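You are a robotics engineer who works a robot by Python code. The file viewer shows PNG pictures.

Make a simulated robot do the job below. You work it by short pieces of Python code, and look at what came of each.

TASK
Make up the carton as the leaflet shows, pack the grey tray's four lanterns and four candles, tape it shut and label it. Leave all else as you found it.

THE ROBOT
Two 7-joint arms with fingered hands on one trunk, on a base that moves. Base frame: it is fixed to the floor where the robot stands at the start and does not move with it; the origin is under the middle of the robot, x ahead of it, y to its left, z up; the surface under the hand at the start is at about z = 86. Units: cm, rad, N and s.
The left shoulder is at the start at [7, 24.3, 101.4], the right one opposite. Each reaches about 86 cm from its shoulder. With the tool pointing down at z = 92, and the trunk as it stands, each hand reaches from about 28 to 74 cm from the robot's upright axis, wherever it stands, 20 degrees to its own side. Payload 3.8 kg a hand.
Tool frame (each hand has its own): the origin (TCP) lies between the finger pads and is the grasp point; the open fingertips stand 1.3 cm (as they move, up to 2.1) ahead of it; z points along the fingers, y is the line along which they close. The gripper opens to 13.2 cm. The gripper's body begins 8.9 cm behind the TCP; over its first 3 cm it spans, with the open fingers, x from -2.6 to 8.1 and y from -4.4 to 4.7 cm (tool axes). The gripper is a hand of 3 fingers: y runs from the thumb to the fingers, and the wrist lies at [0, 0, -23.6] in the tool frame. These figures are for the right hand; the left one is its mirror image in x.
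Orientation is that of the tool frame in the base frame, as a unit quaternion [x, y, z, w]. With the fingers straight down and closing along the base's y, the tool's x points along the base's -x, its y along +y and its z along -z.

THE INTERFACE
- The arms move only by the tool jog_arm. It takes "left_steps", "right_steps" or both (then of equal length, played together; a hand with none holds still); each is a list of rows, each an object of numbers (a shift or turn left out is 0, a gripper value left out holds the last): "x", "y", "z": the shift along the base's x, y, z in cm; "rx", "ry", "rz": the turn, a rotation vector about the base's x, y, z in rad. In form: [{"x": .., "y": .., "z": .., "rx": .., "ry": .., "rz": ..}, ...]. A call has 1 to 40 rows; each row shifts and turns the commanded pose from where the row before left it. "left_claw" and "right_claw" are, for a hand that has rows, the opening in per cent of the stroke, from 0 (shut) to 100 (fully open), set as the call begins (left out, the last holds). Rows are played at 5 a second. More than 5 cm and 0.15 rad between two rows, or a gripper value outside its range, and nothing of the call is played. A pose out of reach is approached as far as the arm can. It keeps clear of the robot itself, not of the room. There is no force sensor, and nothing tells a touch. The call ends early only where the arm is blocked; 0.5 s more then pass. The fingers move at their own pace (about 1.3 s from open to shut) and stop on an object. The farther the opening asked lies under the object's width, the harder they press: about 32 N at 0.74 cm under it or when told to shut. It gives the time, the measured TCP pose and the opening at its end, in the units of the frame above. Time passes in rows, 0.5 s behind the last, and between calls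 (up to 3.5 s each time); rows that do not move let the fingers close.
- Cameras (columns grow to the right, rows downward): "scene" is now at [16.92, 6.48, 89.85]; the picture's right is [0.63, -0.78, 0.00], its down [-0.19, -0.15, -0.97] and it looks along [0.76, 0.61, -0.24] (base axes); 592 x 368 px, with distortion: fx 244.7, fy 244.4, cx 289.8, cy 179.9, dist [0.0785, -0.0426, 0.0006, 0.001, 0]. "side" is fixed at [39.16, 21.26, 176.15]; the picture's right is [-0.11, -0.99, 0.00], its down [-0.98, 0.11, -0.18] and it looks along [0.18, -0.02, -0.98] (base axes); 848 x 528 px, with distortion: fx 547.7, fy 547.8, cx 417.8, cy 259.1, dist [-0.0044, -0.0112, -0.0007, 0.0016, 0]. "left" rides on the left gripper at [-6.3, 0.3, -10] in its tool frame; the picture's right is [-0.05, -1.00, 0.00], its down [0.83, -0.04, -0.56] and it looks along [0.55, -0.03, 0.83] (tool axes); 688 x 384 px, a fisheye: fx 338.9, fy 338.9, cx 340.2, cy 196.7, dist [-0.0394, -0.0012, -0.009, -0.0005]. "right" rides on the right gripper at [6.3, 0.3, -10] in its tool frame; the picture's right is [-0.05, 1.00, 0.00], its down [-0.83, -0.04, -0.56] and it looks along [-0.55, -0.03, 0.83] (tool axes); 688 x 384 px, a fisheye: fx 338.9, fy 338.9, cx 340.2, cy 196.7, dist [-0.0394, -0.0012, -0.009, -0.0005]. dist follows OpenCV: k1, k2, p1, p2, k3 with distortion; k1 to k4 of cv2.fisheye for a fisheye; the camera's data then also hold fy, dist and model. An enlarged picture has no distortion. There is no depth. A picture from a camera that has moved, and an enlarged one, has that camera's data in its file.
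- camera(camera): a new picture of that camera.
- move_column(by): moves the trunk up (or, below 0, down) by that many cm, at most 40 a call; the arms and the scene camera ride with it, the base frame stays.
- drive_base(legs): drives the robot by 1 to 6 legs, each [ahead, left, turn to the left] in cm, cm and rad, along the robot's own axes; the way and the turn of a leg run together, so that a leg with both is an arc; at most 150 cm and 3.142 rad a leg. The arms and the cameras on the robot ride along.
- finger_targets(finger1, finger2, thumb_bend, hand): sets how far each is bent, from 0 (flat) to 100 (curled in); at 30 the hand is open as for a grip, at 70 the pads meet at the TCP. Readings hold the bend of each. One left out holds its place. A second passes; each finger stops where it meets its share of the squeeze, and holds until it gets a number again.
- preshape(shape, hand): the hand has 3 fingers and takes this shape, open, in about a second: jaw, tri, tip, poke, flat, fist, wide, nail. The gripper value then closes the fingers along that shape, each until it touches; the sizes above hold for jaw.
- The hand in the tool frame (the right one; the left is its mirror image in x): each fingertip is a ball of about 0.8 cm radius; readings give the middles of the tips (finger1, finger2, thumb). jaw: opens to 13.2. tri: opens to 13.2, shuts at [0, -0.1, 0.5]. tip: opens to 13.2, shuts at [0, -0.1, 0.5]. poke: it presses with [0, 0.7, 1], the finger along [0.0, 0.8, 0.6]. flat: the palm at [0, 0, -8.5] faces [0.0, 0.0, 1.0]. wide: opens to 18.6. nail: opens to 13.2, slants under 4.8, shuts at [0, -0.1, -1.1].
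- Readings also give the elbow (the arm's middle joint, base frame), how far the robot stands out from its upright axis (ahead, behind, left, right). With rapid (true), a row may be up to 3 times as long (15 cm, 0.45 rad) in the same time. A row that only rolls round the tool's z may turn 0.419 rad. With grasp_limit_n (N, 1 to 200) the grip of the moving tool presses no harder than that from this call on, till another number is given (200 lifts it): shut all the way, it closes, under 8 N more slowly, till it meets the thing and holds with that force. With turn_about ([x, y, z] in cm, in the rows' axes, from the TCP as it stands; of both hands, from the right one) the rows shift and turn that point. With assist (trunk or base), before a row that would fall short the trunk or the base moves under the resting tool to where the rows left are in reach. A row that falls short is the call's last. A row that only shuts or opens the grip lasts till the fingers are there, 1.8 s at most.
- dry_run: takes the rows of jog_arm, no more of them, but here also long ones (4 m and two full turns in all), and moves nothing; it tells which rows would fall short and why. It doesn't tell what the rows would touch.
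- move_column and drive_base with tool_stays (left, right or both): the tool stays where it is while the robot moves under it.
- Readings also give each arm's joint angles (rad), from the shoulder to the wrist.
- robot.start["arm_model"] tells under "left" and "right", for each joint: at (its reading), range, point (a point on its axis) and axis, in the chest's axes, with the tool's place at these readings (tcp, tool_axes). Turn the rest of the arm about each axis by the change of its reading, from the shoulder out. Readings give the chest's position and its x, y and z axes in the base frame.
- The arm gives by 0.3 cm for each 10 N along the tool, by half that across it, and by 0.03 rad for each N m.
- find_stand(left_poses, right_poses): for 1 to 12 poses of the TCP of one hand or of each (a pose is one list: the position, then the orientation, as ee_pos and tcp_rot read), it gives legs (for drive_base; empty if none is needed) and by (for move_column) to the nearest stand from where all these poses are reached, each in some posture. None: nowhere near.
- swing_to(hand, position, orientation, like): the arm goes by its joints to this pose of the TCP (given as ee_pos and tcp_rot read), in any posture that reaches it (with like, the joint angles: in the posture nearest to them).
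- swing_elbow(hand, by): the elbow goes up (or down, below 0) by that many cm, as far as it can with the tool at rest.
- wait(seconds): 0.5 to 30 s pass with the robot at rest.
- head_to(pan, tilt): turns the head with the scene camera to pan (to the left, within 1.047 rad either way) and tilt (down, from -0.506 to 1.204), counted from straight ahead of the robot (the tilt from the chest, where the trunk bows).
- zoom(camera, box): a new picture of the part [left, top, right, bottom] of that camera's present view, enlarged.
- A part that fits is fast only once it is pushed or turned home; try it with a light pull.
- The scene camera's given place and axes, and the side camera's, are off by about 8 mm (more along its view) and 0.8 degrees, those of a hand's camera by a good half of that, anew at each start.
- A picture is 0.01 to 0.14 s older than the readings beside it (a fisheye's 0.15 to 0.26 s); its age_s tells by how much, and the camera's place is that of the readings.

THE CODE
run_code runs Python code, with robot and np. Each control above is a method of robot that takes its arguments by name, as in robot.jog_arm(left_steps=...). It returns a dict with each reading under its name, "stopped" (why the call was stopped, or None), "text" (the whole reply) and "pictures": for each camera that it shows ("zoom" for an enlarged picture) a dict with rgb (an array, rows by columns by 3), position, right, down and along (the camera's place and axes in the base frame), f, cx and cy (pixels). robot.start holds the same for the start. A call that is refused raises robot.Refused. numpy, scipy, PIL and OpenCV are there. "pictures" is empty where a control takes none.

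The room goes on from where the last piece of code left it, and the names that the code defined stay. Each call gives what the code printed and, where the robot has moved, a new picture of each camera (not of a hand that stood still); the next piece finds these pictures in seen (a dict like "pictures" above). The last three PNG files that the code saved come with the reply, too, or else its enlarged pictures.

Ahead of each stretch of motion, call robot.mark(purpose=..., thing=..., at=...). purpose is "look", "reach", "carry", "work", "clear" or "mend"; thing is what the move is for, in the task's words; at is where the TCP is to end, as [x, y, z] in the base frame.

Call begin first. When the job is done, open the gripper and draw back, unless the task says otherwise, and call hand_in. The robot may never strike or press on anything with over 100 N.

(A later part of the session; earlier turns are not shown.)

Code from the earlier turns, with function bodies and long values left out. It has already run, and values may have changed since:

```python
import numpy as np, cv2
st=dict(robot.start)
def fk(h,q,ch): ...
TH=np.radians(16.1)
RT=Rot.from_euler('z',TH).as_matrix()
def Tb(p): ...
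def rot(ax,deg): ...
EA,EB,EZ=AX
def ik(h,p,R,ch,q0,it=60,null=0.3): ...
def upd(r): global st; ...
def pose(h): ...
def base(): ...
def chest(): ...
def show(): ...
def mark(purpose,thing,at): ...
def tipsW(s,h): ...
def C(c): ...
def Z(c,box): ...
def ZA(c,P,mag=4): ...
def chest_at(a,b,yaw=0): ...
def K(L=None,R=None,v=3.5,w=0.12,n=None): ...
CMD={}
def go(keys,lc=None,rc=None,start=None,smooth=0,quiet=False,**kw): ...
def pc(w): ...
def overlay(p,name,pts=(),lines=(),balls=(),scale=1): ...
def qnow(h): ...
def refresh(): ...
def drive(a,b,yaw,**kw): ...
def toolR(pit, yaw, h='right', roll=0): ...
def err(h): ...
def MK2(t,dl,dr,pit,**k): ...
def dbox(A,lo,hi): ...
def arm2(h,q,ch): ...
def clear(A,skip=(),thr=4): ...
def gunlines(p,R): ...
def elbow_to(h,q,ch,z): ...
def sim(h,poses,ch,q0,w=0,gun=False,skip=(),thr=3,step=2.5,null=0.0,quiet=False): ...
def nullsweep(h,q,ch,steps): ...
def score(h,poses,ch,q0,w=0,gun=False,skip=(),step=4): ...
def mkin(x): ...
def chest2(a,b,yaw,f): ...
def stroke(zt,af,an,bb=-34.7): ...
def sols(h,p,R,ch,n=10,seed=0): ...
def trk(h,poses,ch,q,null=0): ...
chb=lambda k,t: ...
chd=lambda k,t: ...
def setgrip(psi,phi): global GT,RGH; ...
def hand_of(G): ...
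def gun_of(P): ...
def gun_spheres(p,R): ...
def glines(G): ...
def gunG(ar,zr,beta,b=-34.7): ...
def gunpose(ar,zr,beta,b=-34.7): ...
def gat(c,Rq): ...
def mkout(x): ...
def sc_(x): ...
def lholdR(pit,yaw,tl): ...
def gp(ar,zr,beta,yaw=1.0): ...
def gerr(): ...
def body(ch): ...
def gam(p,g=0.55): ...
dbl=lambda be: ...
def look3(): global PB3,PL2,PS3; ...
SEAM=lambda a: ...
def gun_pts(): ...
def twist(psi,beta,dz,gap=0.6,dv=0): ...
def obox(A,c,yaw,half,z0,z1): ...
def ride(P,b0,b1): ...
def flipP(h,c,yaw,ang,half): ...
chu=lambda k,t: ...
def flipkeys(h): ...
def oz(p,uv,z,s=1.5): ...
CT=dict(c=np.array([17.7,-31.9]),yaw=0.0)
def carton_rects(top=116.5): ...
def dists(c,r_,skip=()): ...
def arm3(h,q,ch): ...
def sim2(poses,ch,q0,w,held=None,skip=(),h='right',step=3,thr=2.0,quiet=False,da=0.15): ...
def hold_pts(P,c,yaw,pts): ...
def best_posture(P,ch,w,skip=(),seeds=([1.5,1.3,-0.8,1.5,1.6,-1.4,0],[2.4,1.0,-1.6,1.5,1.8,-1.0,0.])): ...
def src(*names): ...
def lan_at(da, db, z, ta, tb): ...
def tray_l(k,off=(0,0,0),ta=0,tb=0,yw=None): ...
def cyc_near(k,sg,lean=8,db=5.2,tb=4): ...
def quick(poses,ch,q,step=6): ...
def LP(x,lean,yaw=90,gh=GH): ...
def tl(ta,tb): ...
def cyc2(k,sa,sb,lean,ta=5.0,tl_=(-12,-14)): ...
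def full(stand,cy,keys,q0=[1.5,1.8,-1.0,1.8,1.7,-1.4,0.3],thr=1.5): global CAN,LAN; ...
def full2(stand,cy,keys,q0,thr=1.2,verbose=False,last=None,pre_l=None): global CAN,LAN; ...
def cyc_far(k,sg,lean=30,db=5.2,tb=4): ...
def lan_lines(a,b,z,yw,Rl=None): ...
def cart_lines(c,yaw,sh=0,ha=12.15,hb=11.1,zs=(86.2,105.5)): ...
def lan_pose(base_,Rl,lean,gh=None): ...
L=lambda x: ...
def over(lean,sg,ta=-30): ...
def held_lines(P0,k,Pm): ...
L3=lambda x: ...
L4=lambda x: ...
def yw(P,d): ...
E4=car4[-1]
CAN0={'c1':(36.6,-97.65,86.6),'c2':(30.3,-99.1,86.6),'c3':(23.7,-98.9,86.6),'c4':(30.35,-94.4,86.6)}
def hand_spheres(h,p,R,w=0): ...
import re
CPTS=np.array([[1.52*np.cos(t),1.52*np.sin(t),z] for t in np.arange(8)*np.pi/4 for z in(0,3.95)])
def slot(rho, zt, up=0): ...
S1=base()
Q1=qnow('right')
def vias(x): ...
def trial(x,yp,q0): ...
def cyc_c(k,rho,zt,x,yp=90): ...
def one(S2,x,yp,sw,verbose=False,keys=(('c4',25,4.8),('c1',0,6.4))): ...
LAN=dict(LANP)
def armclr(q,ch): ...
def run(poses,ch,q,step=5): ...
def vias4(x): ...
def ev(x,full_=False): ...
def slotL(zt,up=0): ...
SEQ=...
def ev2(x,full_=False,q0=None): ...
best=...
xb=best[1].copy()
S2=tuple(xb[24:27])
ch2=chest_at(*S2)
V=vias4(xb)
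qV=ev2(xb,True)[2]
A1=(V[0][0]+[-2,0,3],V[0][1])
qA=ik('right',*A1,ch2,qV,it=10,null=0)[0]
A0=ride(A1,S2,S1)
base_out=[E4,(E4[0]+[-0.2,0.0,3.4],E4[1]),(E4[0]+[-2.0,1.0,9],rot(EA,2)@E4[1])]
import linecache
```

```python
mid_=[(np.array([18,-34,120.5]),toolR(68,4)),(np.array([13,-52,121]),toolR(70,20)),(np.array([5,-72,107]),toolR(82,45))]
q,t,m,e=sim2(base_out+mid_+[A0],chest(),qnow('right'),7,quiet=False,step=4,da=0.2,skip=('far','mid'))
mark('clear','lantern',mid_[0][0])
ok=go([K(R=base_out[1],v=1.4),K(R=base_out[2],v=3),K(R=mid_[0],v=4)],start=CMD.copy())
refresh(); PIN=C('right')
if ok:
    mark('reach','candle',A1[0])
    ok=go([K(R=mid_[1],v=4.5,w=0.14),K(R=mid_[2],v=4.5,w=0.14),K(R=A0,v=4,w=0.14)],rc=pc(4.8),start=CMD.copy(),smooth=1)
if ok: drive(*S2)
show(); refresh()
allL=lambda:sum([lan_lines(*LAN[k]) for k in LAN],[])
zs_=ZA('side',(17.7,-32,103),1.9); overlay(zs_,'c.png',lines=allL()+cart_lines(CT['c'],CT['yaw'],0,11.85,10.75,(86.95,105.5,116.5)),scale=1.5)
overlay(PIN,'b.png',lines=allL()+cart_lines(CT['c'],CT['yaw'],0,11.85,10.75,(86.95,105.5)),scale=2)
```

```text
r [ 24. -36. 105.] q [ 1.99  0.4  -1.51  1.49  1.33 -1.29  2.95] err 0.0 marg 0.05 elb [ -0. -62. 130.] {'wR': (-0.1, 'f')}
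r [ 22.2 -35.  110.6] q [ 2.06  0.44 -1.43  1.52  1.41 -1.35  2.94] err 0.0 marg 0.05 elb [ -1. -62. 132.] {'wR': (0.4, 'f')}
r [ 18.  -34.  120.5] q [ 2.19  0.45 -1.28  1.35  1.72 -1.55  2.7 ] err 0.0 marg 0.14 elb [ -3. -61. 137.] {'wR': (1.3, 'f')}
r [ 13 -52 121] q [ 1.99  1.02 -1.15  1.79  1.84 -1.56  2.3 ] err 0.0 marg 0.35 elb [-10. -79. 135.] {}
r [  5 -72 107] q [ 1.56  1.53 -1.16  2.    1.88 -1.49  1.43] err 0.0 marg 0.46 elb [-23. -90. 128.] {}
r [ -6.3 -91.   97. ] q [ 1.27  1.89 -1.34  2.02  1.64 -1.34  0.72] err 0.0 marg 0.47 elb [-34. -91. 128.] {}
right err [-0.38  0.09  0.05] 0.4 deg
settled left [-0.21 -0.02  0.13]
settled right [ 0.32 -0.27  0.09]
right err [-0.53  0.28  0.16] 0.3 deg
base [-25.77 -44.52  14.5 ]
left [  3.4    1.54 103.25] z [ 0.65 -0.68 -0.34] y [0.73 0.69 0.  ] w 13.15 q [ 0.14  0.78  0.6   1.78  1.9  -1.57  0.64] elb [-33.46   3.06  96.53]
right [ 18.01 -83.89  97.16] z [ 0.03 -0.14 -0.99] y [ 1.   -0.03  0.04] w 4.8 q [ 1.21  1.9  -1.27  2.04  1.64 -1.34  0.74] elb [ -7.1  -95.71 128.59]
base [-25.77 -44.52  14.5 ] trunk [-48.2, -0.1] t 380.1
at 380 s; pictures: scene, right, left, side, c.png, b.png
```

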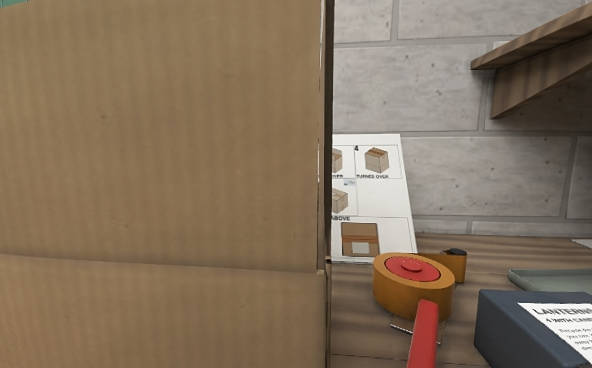

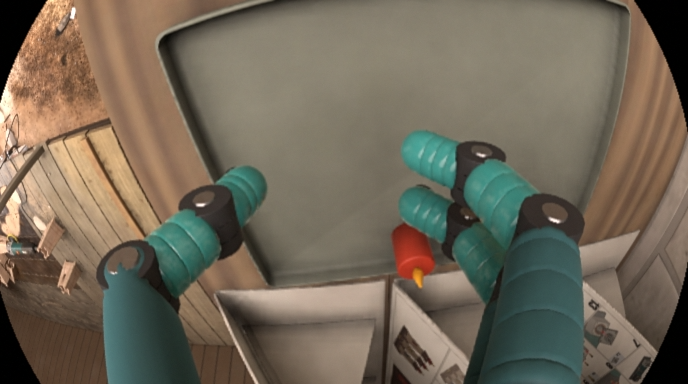

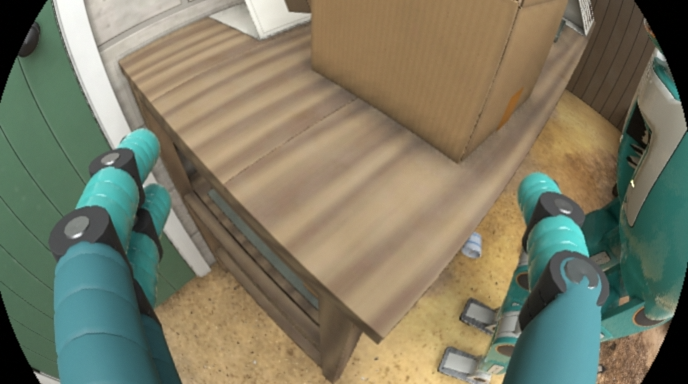

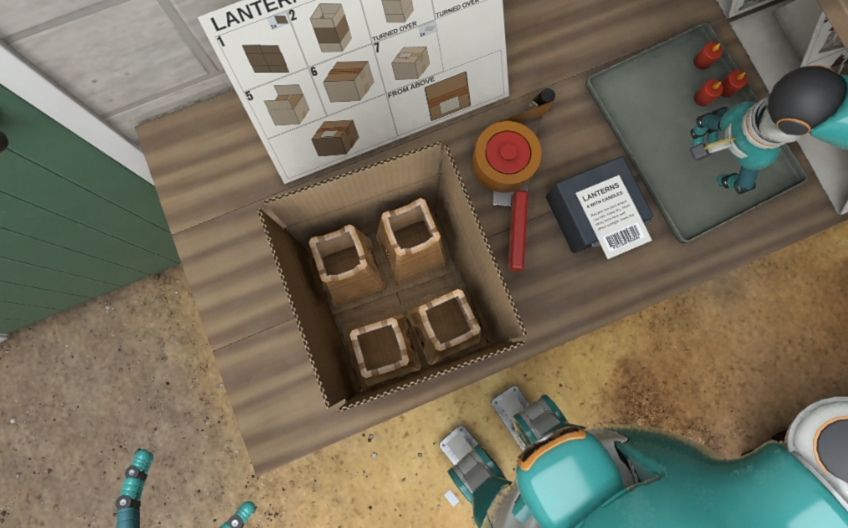

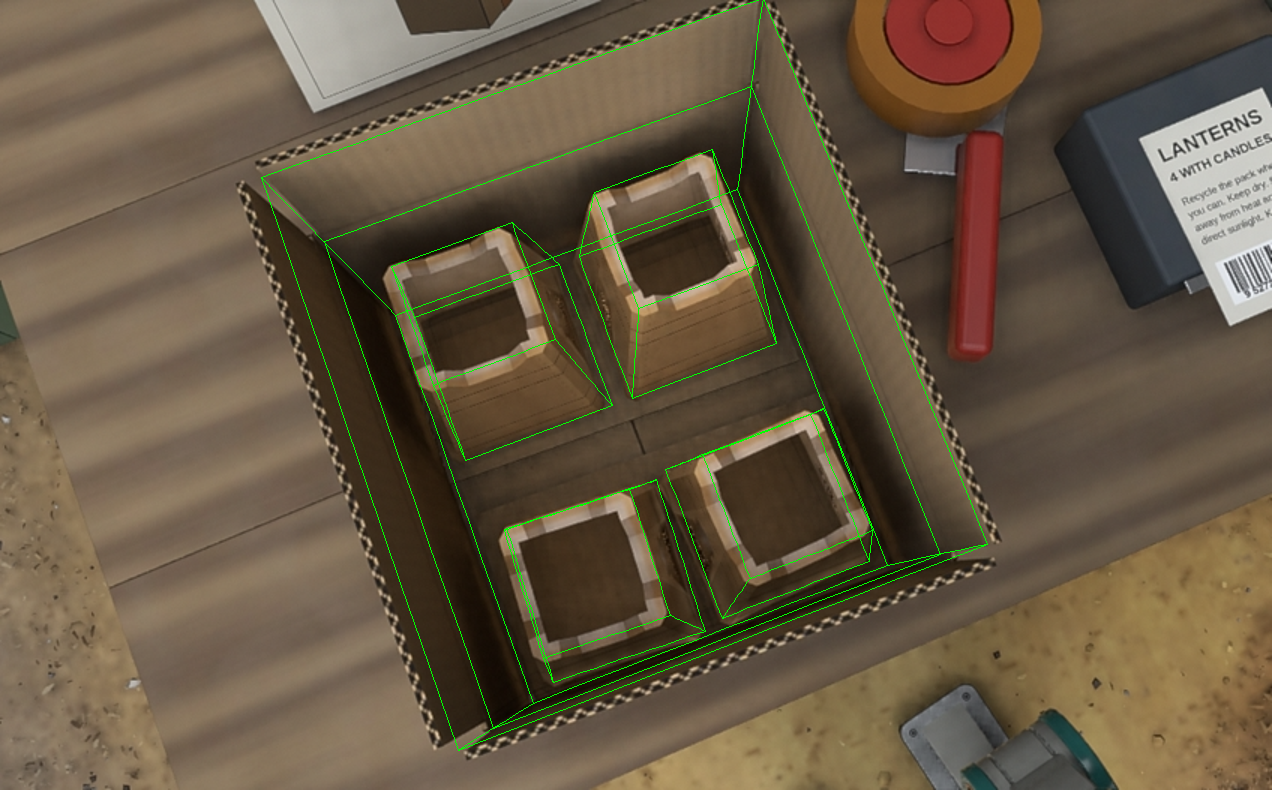

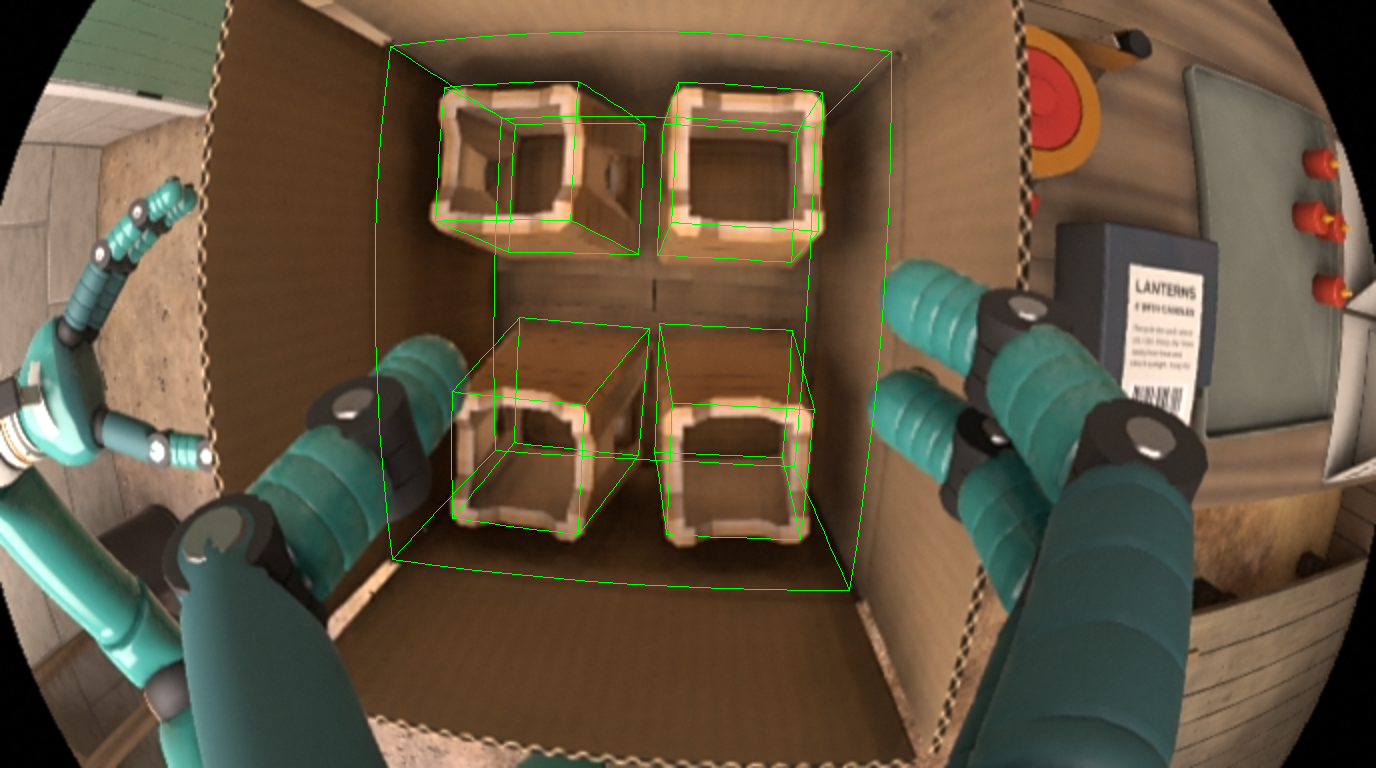

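```python
zl=Z('left',[450,60,570,160]); gam(zl,0.8).save('b.png')
GC=3.75
def cpick(k,yp=90):
    a,b,z=CAN0[k]; P=(np.array([a,b,z+GC]),toolR(90,yp)); return (P[0]+[-0.2,0.3,4.4],P[1]),P
def can_lines(c,R=np.eye(3)):
    L_=[]
    for z in(0,3.95):
        p=[np.array(c)+R@[1.52*np.cos(t),1.52*np.sin(t),z] for t in np.linspace(0,2*np.pi,17)]; L_+=list(zip(p[:-1],p[1:]))
    return L_+[(np.array(c)+R@[0,0,3.95],np.array(c)+R@[0,0,5.8])]
up,P=cpick('c3')
q,t,m,e=sim2([pose('right'),up,P],chest(),qnow('right'),4.8,skip=('c3','bench'),thr=3,step=2)
mark('reach','candle',P[0])
if t[0]>0.3: ok=go([K(R=up,v=3)])
show(); refresh()
pr=Z('right',[200,60,500,330]); overlay(pr,'a.png',lines=can_lines(CAN0['c3'])+can_lines(CAN0['c4']),scale=1.2)
```

```text
r [ 23.5 -98.6  94.8] q [ 1.11  1.82 -1.37  1.36  1.94 -1.26  0.  ] err 0.0 marg 0.54 elb [ -5. -96. 127.] {'c2': (2.8, 'tip')}
r [ 23.7 -98.9  90.4] q [ 1.05  1.77 -1.41  1.32  1.95 -1.16 -0.02] err 0.0 marg 0.76 elb [ -4. -96. 125.] {'c2': (0.9, 'f'), 'rimR': (1.0, 'tip'), 'c4': (2.2, 'f')}
right err [ 0.1   0.01 -0.18] 0.4 deg
left [  3.4    1.57 103.24] z [ 0.65 -0.68 -0.34] y [0.73 0.69 0.  ] w 13.15 q [ 0.14  0.78  0.6   1.78  1.9  -1.57  0.64] elb [-33.46   3.06  96.53]
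right [ 23.6  -98.59  94.57] z [ 0.01 -0.   -1.  ] y [ 1.   -0.    0.01] w 4.8 q [ 1.07  1.82 -1.33  1.36  1.94 -1.25  0.01] elb [ -5.18 -96.1  126.21]
base [-25.75 -44.54  14.5 ] trunk [-48.2, -0.1] t 382.5
at 382 s; pictures: scene, right, side, b.png, a.png
```

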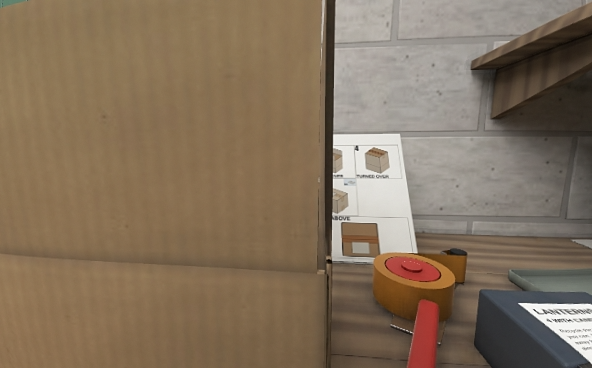

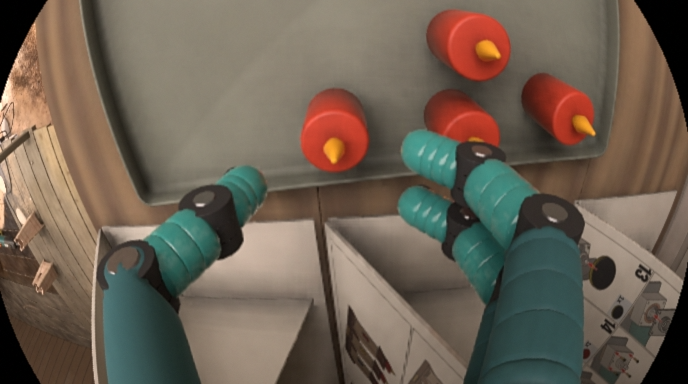

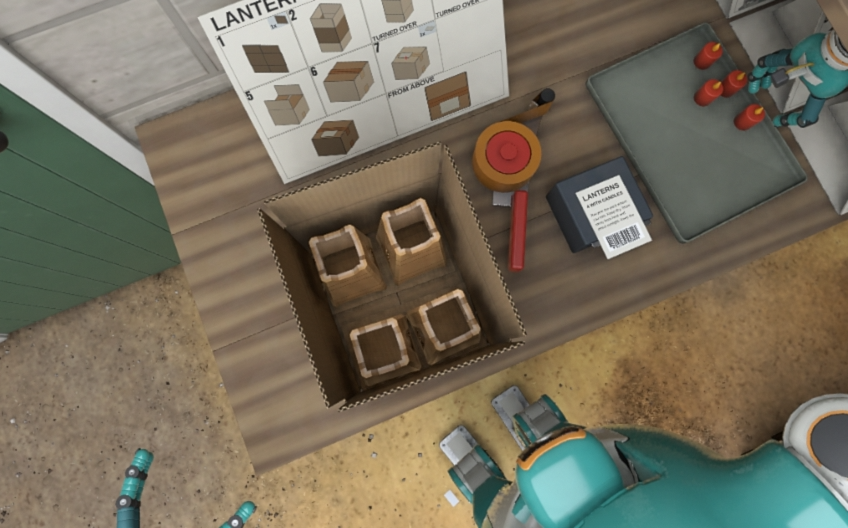

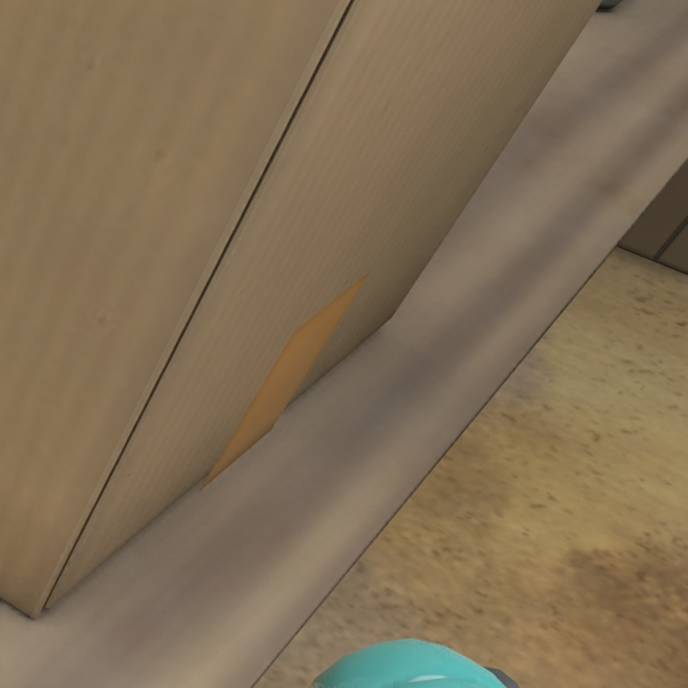

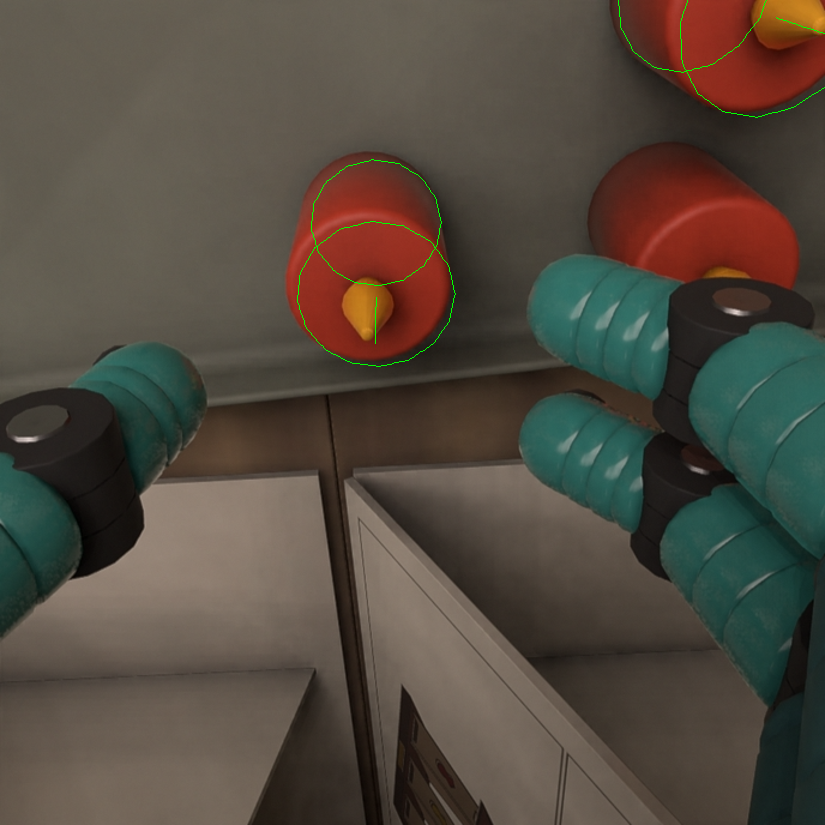

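```python
for k in CAN0: CAN0[k]=(CAN0[k][0]-0.13,CAN0[k][1]+0.15,86.6)
CAN=dict(CAN0); up,P=cpick('c3')
ok=go([K(R=P,v=1.6)],start=CMD.copy())
go([K(R=P,n=1)],rc=0,start=CMD.copy(),grasp_limit_n=10); print(st['right_width'],tipsW(st,'right'))
held=hold_pts(P,CAN0['c3'],0,CPTS); CAN.pop('c3')
path=[P,(P[0]+[0,0.3,3.5],P[1])]+V
q,t,m,e=sim2(path,chest(),qnow('right'),3,held=held,skip=('bench',),thr=3)
if 2.0<st['right_width']<3.4 and t[0]>0.3:
    mark('carry','candle',slot(25,5.2)[0])
    ok=go([K(R=path[1],v=1.8)]+[K(R=p,v=4,w=0.145) for p in V],start=CMD.copy(),smooth=1)
show(); refresh()
def held_c(P0,k):
    Pm=pose('right'); return can_lines(Pm[0]+Pm[1]@(P0[1].T@(np.array(CAN0[k])-P0[0])),Pm[1]@P0[1].T)
pr=C('right'); overlay(pr,'a.png',lines=held_c(P,'c3')+allL(),scale=2)
```

```text
right err [-0.06  0.2  -0.02] 0.4 deg
right err [-0.05  0.21 -0.03] 0.4 deg
2.49 [[ 25.66 -97.31  89.84]
 [ 25.67 -99.66  89.8 ]
 [ 21.53 -98.61  89.95]]
r [ 23.6 -98.4  93.8] q [ 1.05  1.81 -1.33  1.36  1.93 -1.24  0.01] err 0.0 marg 0.75 elb [ -5. -96. 126.] {'rimR': (0.9, 'load'), 'c2': (2.3, 'f')}
r [ 20.  -84.9  94. ] q [ 1.13  1.83 -1.27  1.95  1.6  -1.28  0.71] err 0.0 marg 0.57 elb [ -5. -96. 127.] {}
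r [ 12.9 -79.4 104.5] q [ 1.3   2.15 -1.14  2.35  1.75 -1.3  -0.39] err 0.0 marg 0.17 elb [-14. -97. 132.] {}
r [ 11.8 -51.4 123. ] q [ 1.79  1.35 -0.82  2.03  2.11 -1.66 -0.07] err 0.0 marg 0.16 elb [  6. -85. 132.] {}
r [ 17.8 -33.7 123. ] q [ 1.96  0.74 -1.03  1.37  1.96 -1.73 -0.12] err 0.0 marg 0.28 elb [ 12. -66. 133.] {'shelf': (3.0, 'elbow'), 'wR': (2.3, 'load')}
right err [-0.05  0.04  0.13] 0.1 deg
left [  3.4    1.57 103.24] z [ 0.65 -0.68 -0.34] y [0.73 0.69 0.  ] w 13.15 q [ 0.14  0.78  0.6   1.78  1.9  -1.57  0.64] elb [-33.46   3.06  96.53]
right [ 17.74 -33.62 123.09] z [-0.03  0.26 -0.97] y [-0.    0.97  0.26] w 2.47 q [ 1.97  0.74 -1.04  1.38  1.97 -1.72 -0.13] elb [ 12.12 -66.11 133.41]
base [-25.75 -44.54  14.5 ] trunk [-48.2, -0.1] t 392.6
at 393 s; pictures: scene, right, side, a.png
```

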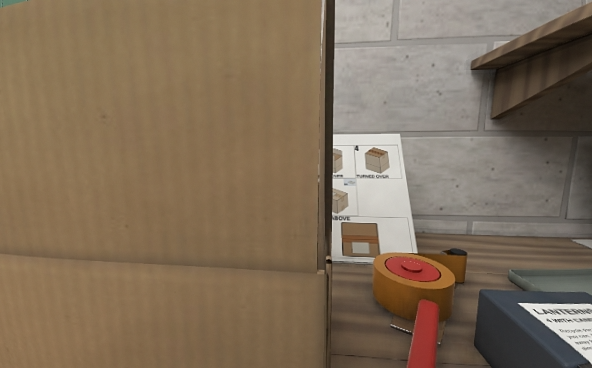

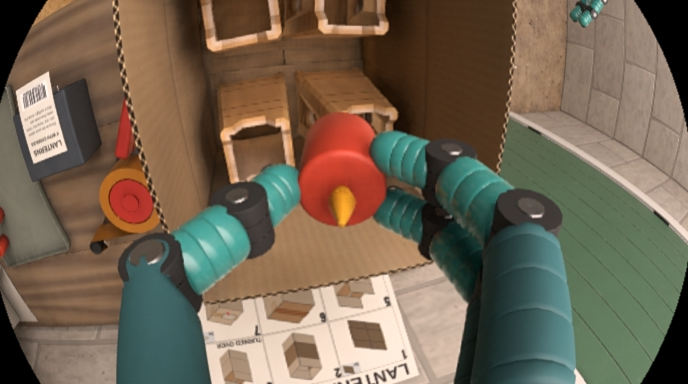

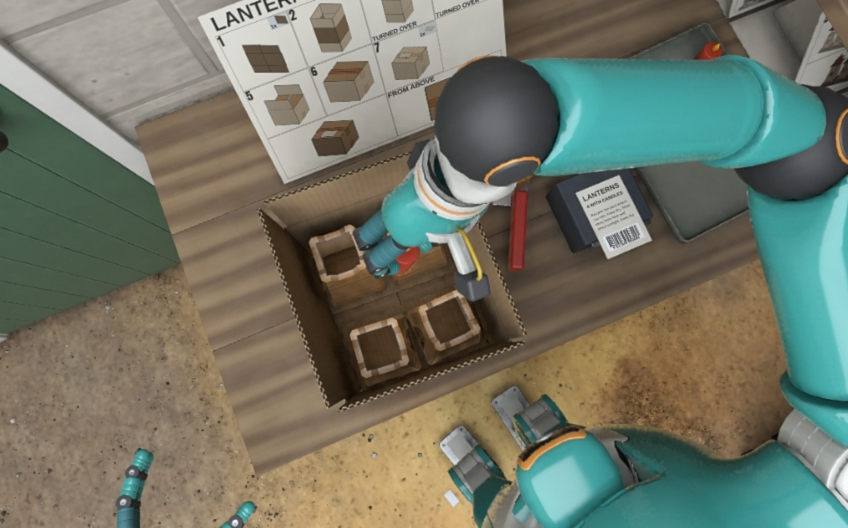

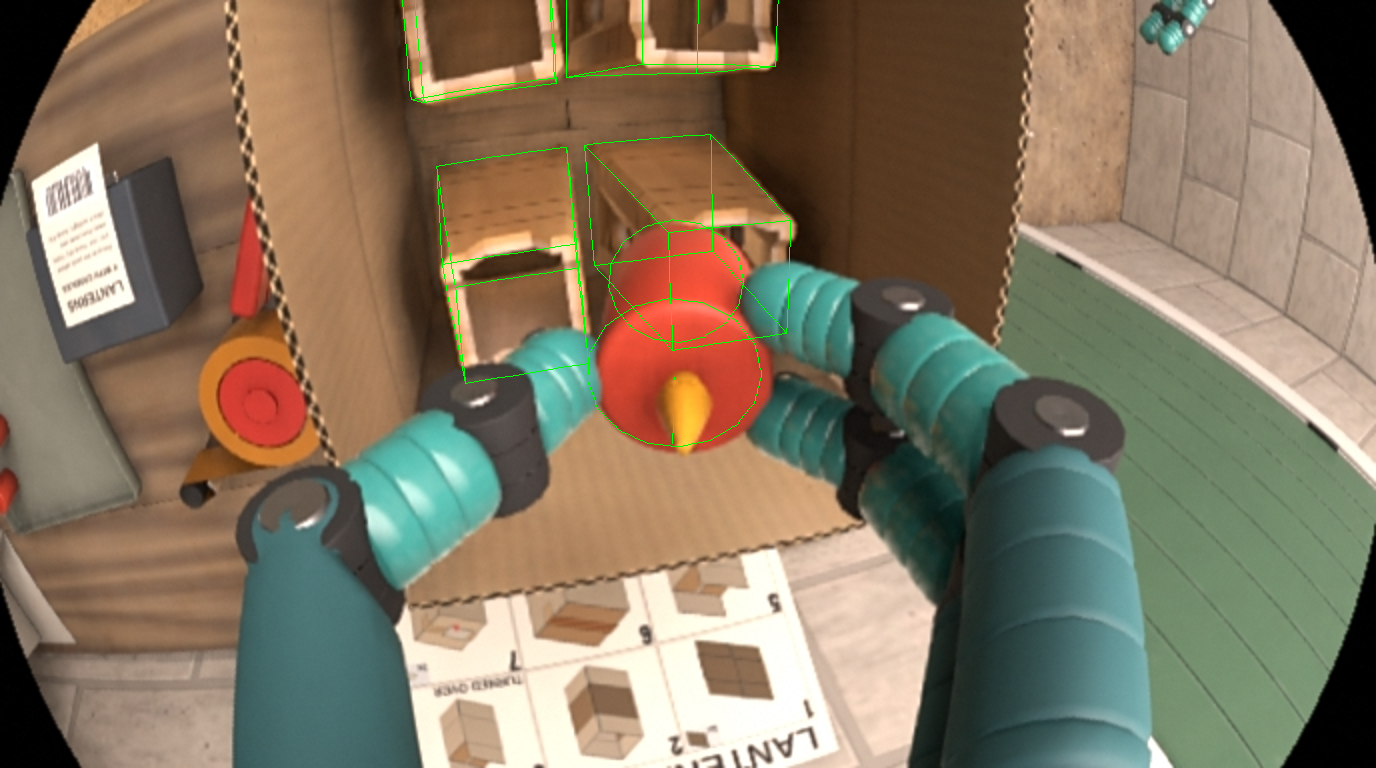

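```python
ch=chest(); qn=qnow('right'); z0=fk('right',qn,ch)[2][3][2]
for dz in (0,5,7,9,10,11,12):
    qq=elbow_to('right',qn,ch,z0+dz) if dz else qn
    o=[run([V[3],f(8),f(0)],ch,qq,3) for k,f in SEQ]
    qV0=run(V[::-1],ch,qq,3)
    sh=[run([V[0],cpick(k)[0],cpick(k)[1]],ch,qV0[0],3) for k,f in SEQ[1:]]
    print(dz,qq.round(2),'flap',[round(r[2],1) for r in o],'m %.2f'%min(r[3] for r in o),'| back shelf %.1f m %.2f'%(qV0[1],qV0[3]),qV0[0][:3].round(2),[round(r[1],1) for r in sh])
```

```text
0 [ 1.97  0.74 -1.04  1.38  1.96 -1.72 -0.13] flap [np.float64(-2.9), np.float64(-2.1), np.float64(-2.4), np.float64(-0.5)] m 0.13 | back shelf 3.2 m 0.16 [ 1.11  1.83 -1.25] [np.float64(3.6), np.float64(3.7), np.float64(3.8)]
5 [ 2.16  0.81 -1.38  1.38  2.19 -1.54 -0.23] flap [np.float64(-0.6), np.float64(0.4), np.float64(-0.3), np.float64(2.0)] m 0.32 | back shelf 3.2 m 0.15 [ 1.6   1.83 -1.78] [np.float64(2.1), np.float64(2.4), np.float64(2.1)]
7 [ 2.25  0.82 -1.53  1.38  2.29 -1.47 -0.28] flap [np.float64(0.5), np.float64(1.3), np.float64(0.6), np.float64(3.0)] m 0.40 | back shelf 3.2 m 0.15 [ 1.8   1.83 -2.  ] [np.float64(1.5), np.float64(1.8), np.float64(1.4)]
9 [ 2.35  0.82 -1.69  1.38  2.4  -1.4  -0.35] flap [np.float64(1.6), np.float64(2.3), np.float64(1.4), np.float64(4.0)] m 0.48 | back shelf 3.2 m 0.16 [ 2.02  1.81 -2.25] [np.float64(0.8), np.float64(1.2), np.float64(0.8)]
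10 [ 2.4   0.81 -1.77  1.38  2.46 -1.37 -0.39] flap [np.float64(2.1), np.float64(2.8), np.float64(1.7), np.float64(4.5)] m 0.42 | back shelf 3.2 m 0.16 [ 2.14  1.8  -2.38] [np.float64(0.5), np.float64(1.0), np.float64(0.5)]
11 [ 2.45  0.8  -1.87  1.38  2.53 -1.33 -0.43] flap [np.float64(2.7), np.float64(3.3), np.float64(2.1), np.float64(5.0)] m 0.35 | back shelf 3.2 m 0.01 [ 2.28  1.77 -2.56] [np.float64(0.1), np.float64(0.7), np.float64(0.1)]
12 [ 2.5   0.78 -1.96  1.38  2.6  -1.3  -0.48] flap [np.float64(3.3), np.float64(3.8), np.float64(2.5), np.float64(5.4)] m 0.27 | back shelf 3.2 m 0.00 [ 2.29  1.77 -2.56] [np.float64(0.1), np.float64(0.7), np.float64(0.1)]
at 393 s; pictures: none, as the robot has not moved
```

```python
mark('carry','candle',slot(25,5.2)[0])
upd(robot.swing_elbow(hand='right',by=8.3)); print(qnow('right').round(2),Tb(st['right_elbow'])); refresh()
def down(f,rho):
    U0=(np.r_[CT['c']+[0,-1.5],112],rot(EZ,CT['yaw'])@rot(EA,-rho*0.4)@toolR(90,180)); return [U0,f(11),f(4),f(0)]
AS=0.0; BG=-0.35
f=lambda up:slot(24,5.0,up); dn=down(f,24)
q,t,m,e=sim2([pose('right')]+dn,chest(),qnow('right'),2.5,held=held,skip=('bench',),thr=1.6,step=1.5)
if t[0]>0.1:
    ok=go([K(R=dn[0],v=3.5),K(R=dn[1],v=3),K(R=dn[2],v=2.2),K(R=dn[3],v=1.2)],smooth=1)
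show(); refresh()
pr=C('right'); overlay(pr,'a.png',lines=held_c(P,'c3')+allL(),scale=2)
zs_=ZA('side',(17.7,-32,103),2.4); overlay(zs_,'c.png',lines=allL(),scale=1.5)
```

```text
[ 2.32  0.82 -1.66  1.38  2.38 -1.41 -0.34] [  6.96 -66.85 141.98]
settled left [-0.08 -0.03 -0.14]
settled right [-0.09  0.17  0.14]
r [ 17.5 -33.  112. ] q [ 2.29  0.49 -1.83  1.26  2.28 -1.55 -0.25] err 0.0 marg 0.46 elb [  7. -57. 139.] {}
r [ 17.4 -36.4 103. ] q [ 2.18  0.36 -1.95  1.27  2.21 -1.57 -0.21] err 0.0 marg 0.44 elb [  8. -53. 135.] {'nR': (1.5, 'tip'), 'far': (1.5, 'f')}
r [ 17.4 -36.4  96. ] q [ 2.08  0.3  -2.    1.28  2.16 -1.46 -0.17] err 0.0 marg 0.46 elb [  9. -52. 131.] {'far': (0.9, 'f'), 'mid': (0.9, 'f'), 'nL': (1.1, 'f'), 'nR': (0.8, 'f')}
r [ 17.4 -36.4  92. ] q [ 2.02  0.26 -2.03  1.25  2.12 -1.4  -0.16] err 0.0 marg 0.54 elb [ 10. -52. 128.] {'far': (0.5, 'f'), 'mid': (0.5, 'f'), 'nL': (0.0, 'cam'), 'nR': (0.4, 'cam'), 'wR': (1.4, 'fore')}
left [  3.46   1.57 103.2 ] z [ 0.65 -0.68 -0.34] y [0.72 0.69 0.  ] w 13.15 q [ 0.14  0.78  0.6   1.78  1.89 -1.57  0.63] elb [-33.49   3.19  96.66]
right [ 17.75 -33.62 123.07] z [-0.04  0.26 -0.96] y [0.   0.97 0.26] w 2.49 q [ 2.32  0.81 -1.66  1.38  2.38 -1.41 -0.34] elb [  6.96 -66.85 141.98]
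base [-25.75 -44.54  14.5 ] trunk [-48.2, -0.1] t 394.1
at 394 s; pictures: scene, side, a.png, c.png
```

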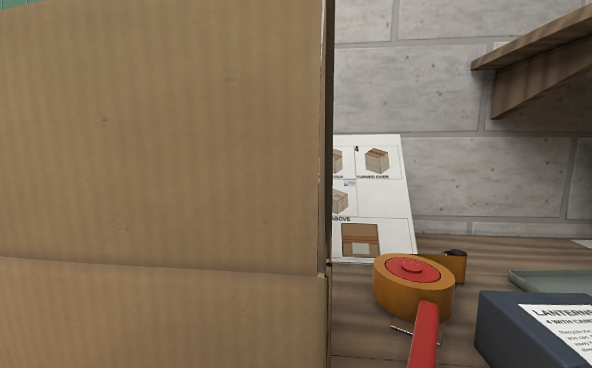

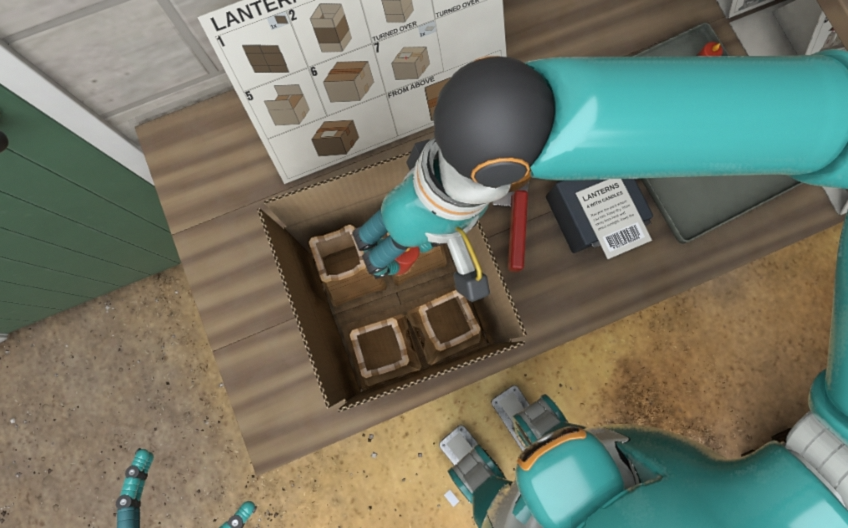

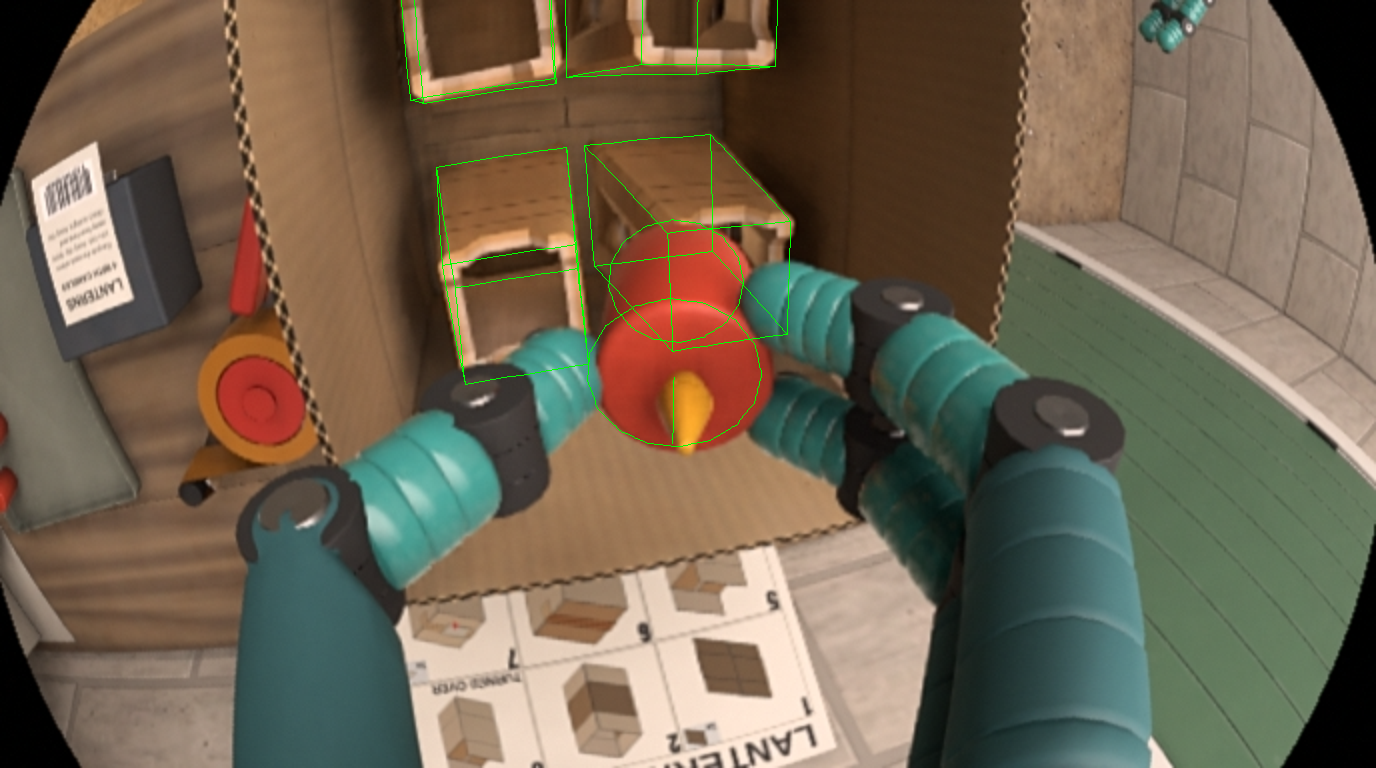

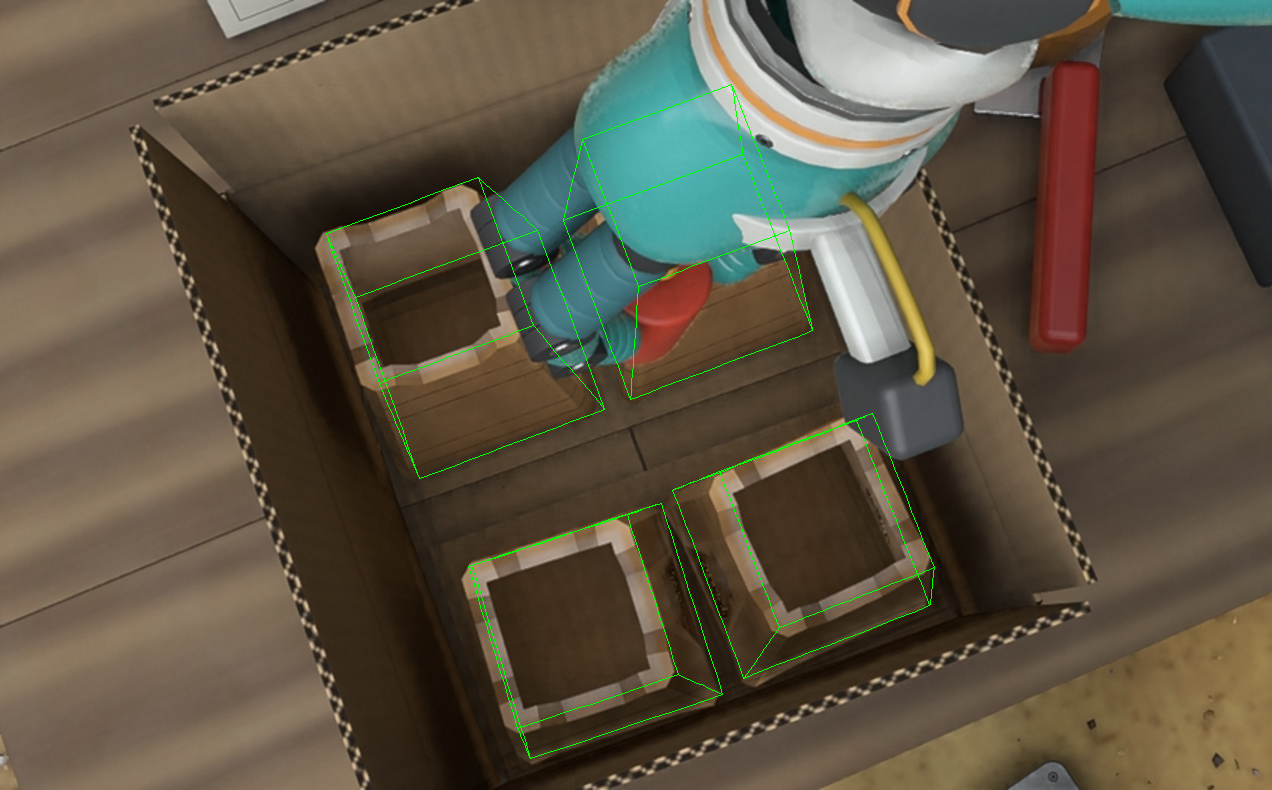

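```python
BG=-0.5; AS=-0.05
f=lambda up:slot(22,5.3,up); dn=down(f,22)
q,t,m,e=sim2([pose('right')]+dn,chest(),qnow('right'),2.5,held=held,skip=('bench',),thr=1.6,step=1.5)
if t[0]>0.1:
    ok=go([K(R=dn[0],v=3.5),K(R=dn[1],v=3),K(R=dn[2],v=2.2),K(R=dn[3],v=1.2)],smooth=1)
show(); refresh()
pr=C('right'); overlay(pr,'a.png',lines=held_c(P,'c3')+allL(),scale=2)
zs_=ZA('side',(17.7,-32,103),2.4); overlay(zs_,'c.png',lines=allL(),scale=1.5)
```

```text
r [ 17.5 -33.  112. ] q [ 2.29  0.5  -1.83  1.28  2.28 -1.53 -0.25] err 0.0 marg 0.48 elb [  7. -57. 139.] {}
r [ 17.3 -36.2 103.2] q [ 2.19  0.38 -1.94  1.3   2.21 -1.54 -0.21] err 0.0 marg 0.46 elb [  8. -54. 135.] {'nR': (1.4, 'tip')}
r [ 17.3 -36.2  96.2] q [ 2.09  0.33 -1.99  1.31  2.16 -1.43 -0.17] err 0.0 marg 0.49 elb [ 10. -53. 131.] {'far': (0.9, 'f'), 'nL': (1.0, 'f'), 'nR': (0.8, 'f'), 'mid': (1.0, 'f')}
r [ 17.3 -36.2  92.2] q [ 2.03  0.29 -2.02  1.29  2.12 -1.37 -0.15] err 0.0 marg 0.55 elb [ 10. -52. 129.] {'far': (0.6, 'f'), 'mid': (0.6, 'f'), 'nL': (0.3, 'cam'), 'nR': (0.3, 'cam'), 'wR': (1.5, 'fore')}
right err [-0.15 -0.18 -0.13] 0.4 deg
left [  3.36   1.56 103.18] z [ 0.65 -0.68 -0.34] y [0.72 0.69 0.  ] w 13.15 q [ 0.14  0.78  0.6   1.78  1.9  -1.57  0.64] elb [-33.5    3.11  96.71]
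right [ 17.18 -36.36  92.12] z [-0.   -0.37 -0.93] y [ 0.02  0.93 -0.37] w 2.49 q [ 2.03  0.29 -2.01  1.3   2.11 -1.37 -0.14] elb [ 10.18 -52.32 128.84]
base [-25.75 -44.54  14.5 ] trunk [-48.2, -0.1] t 398.5
settled right [0.05 0.16 0.07]
at 399 s; pictures: scene, right, side, a.png, c.png
```

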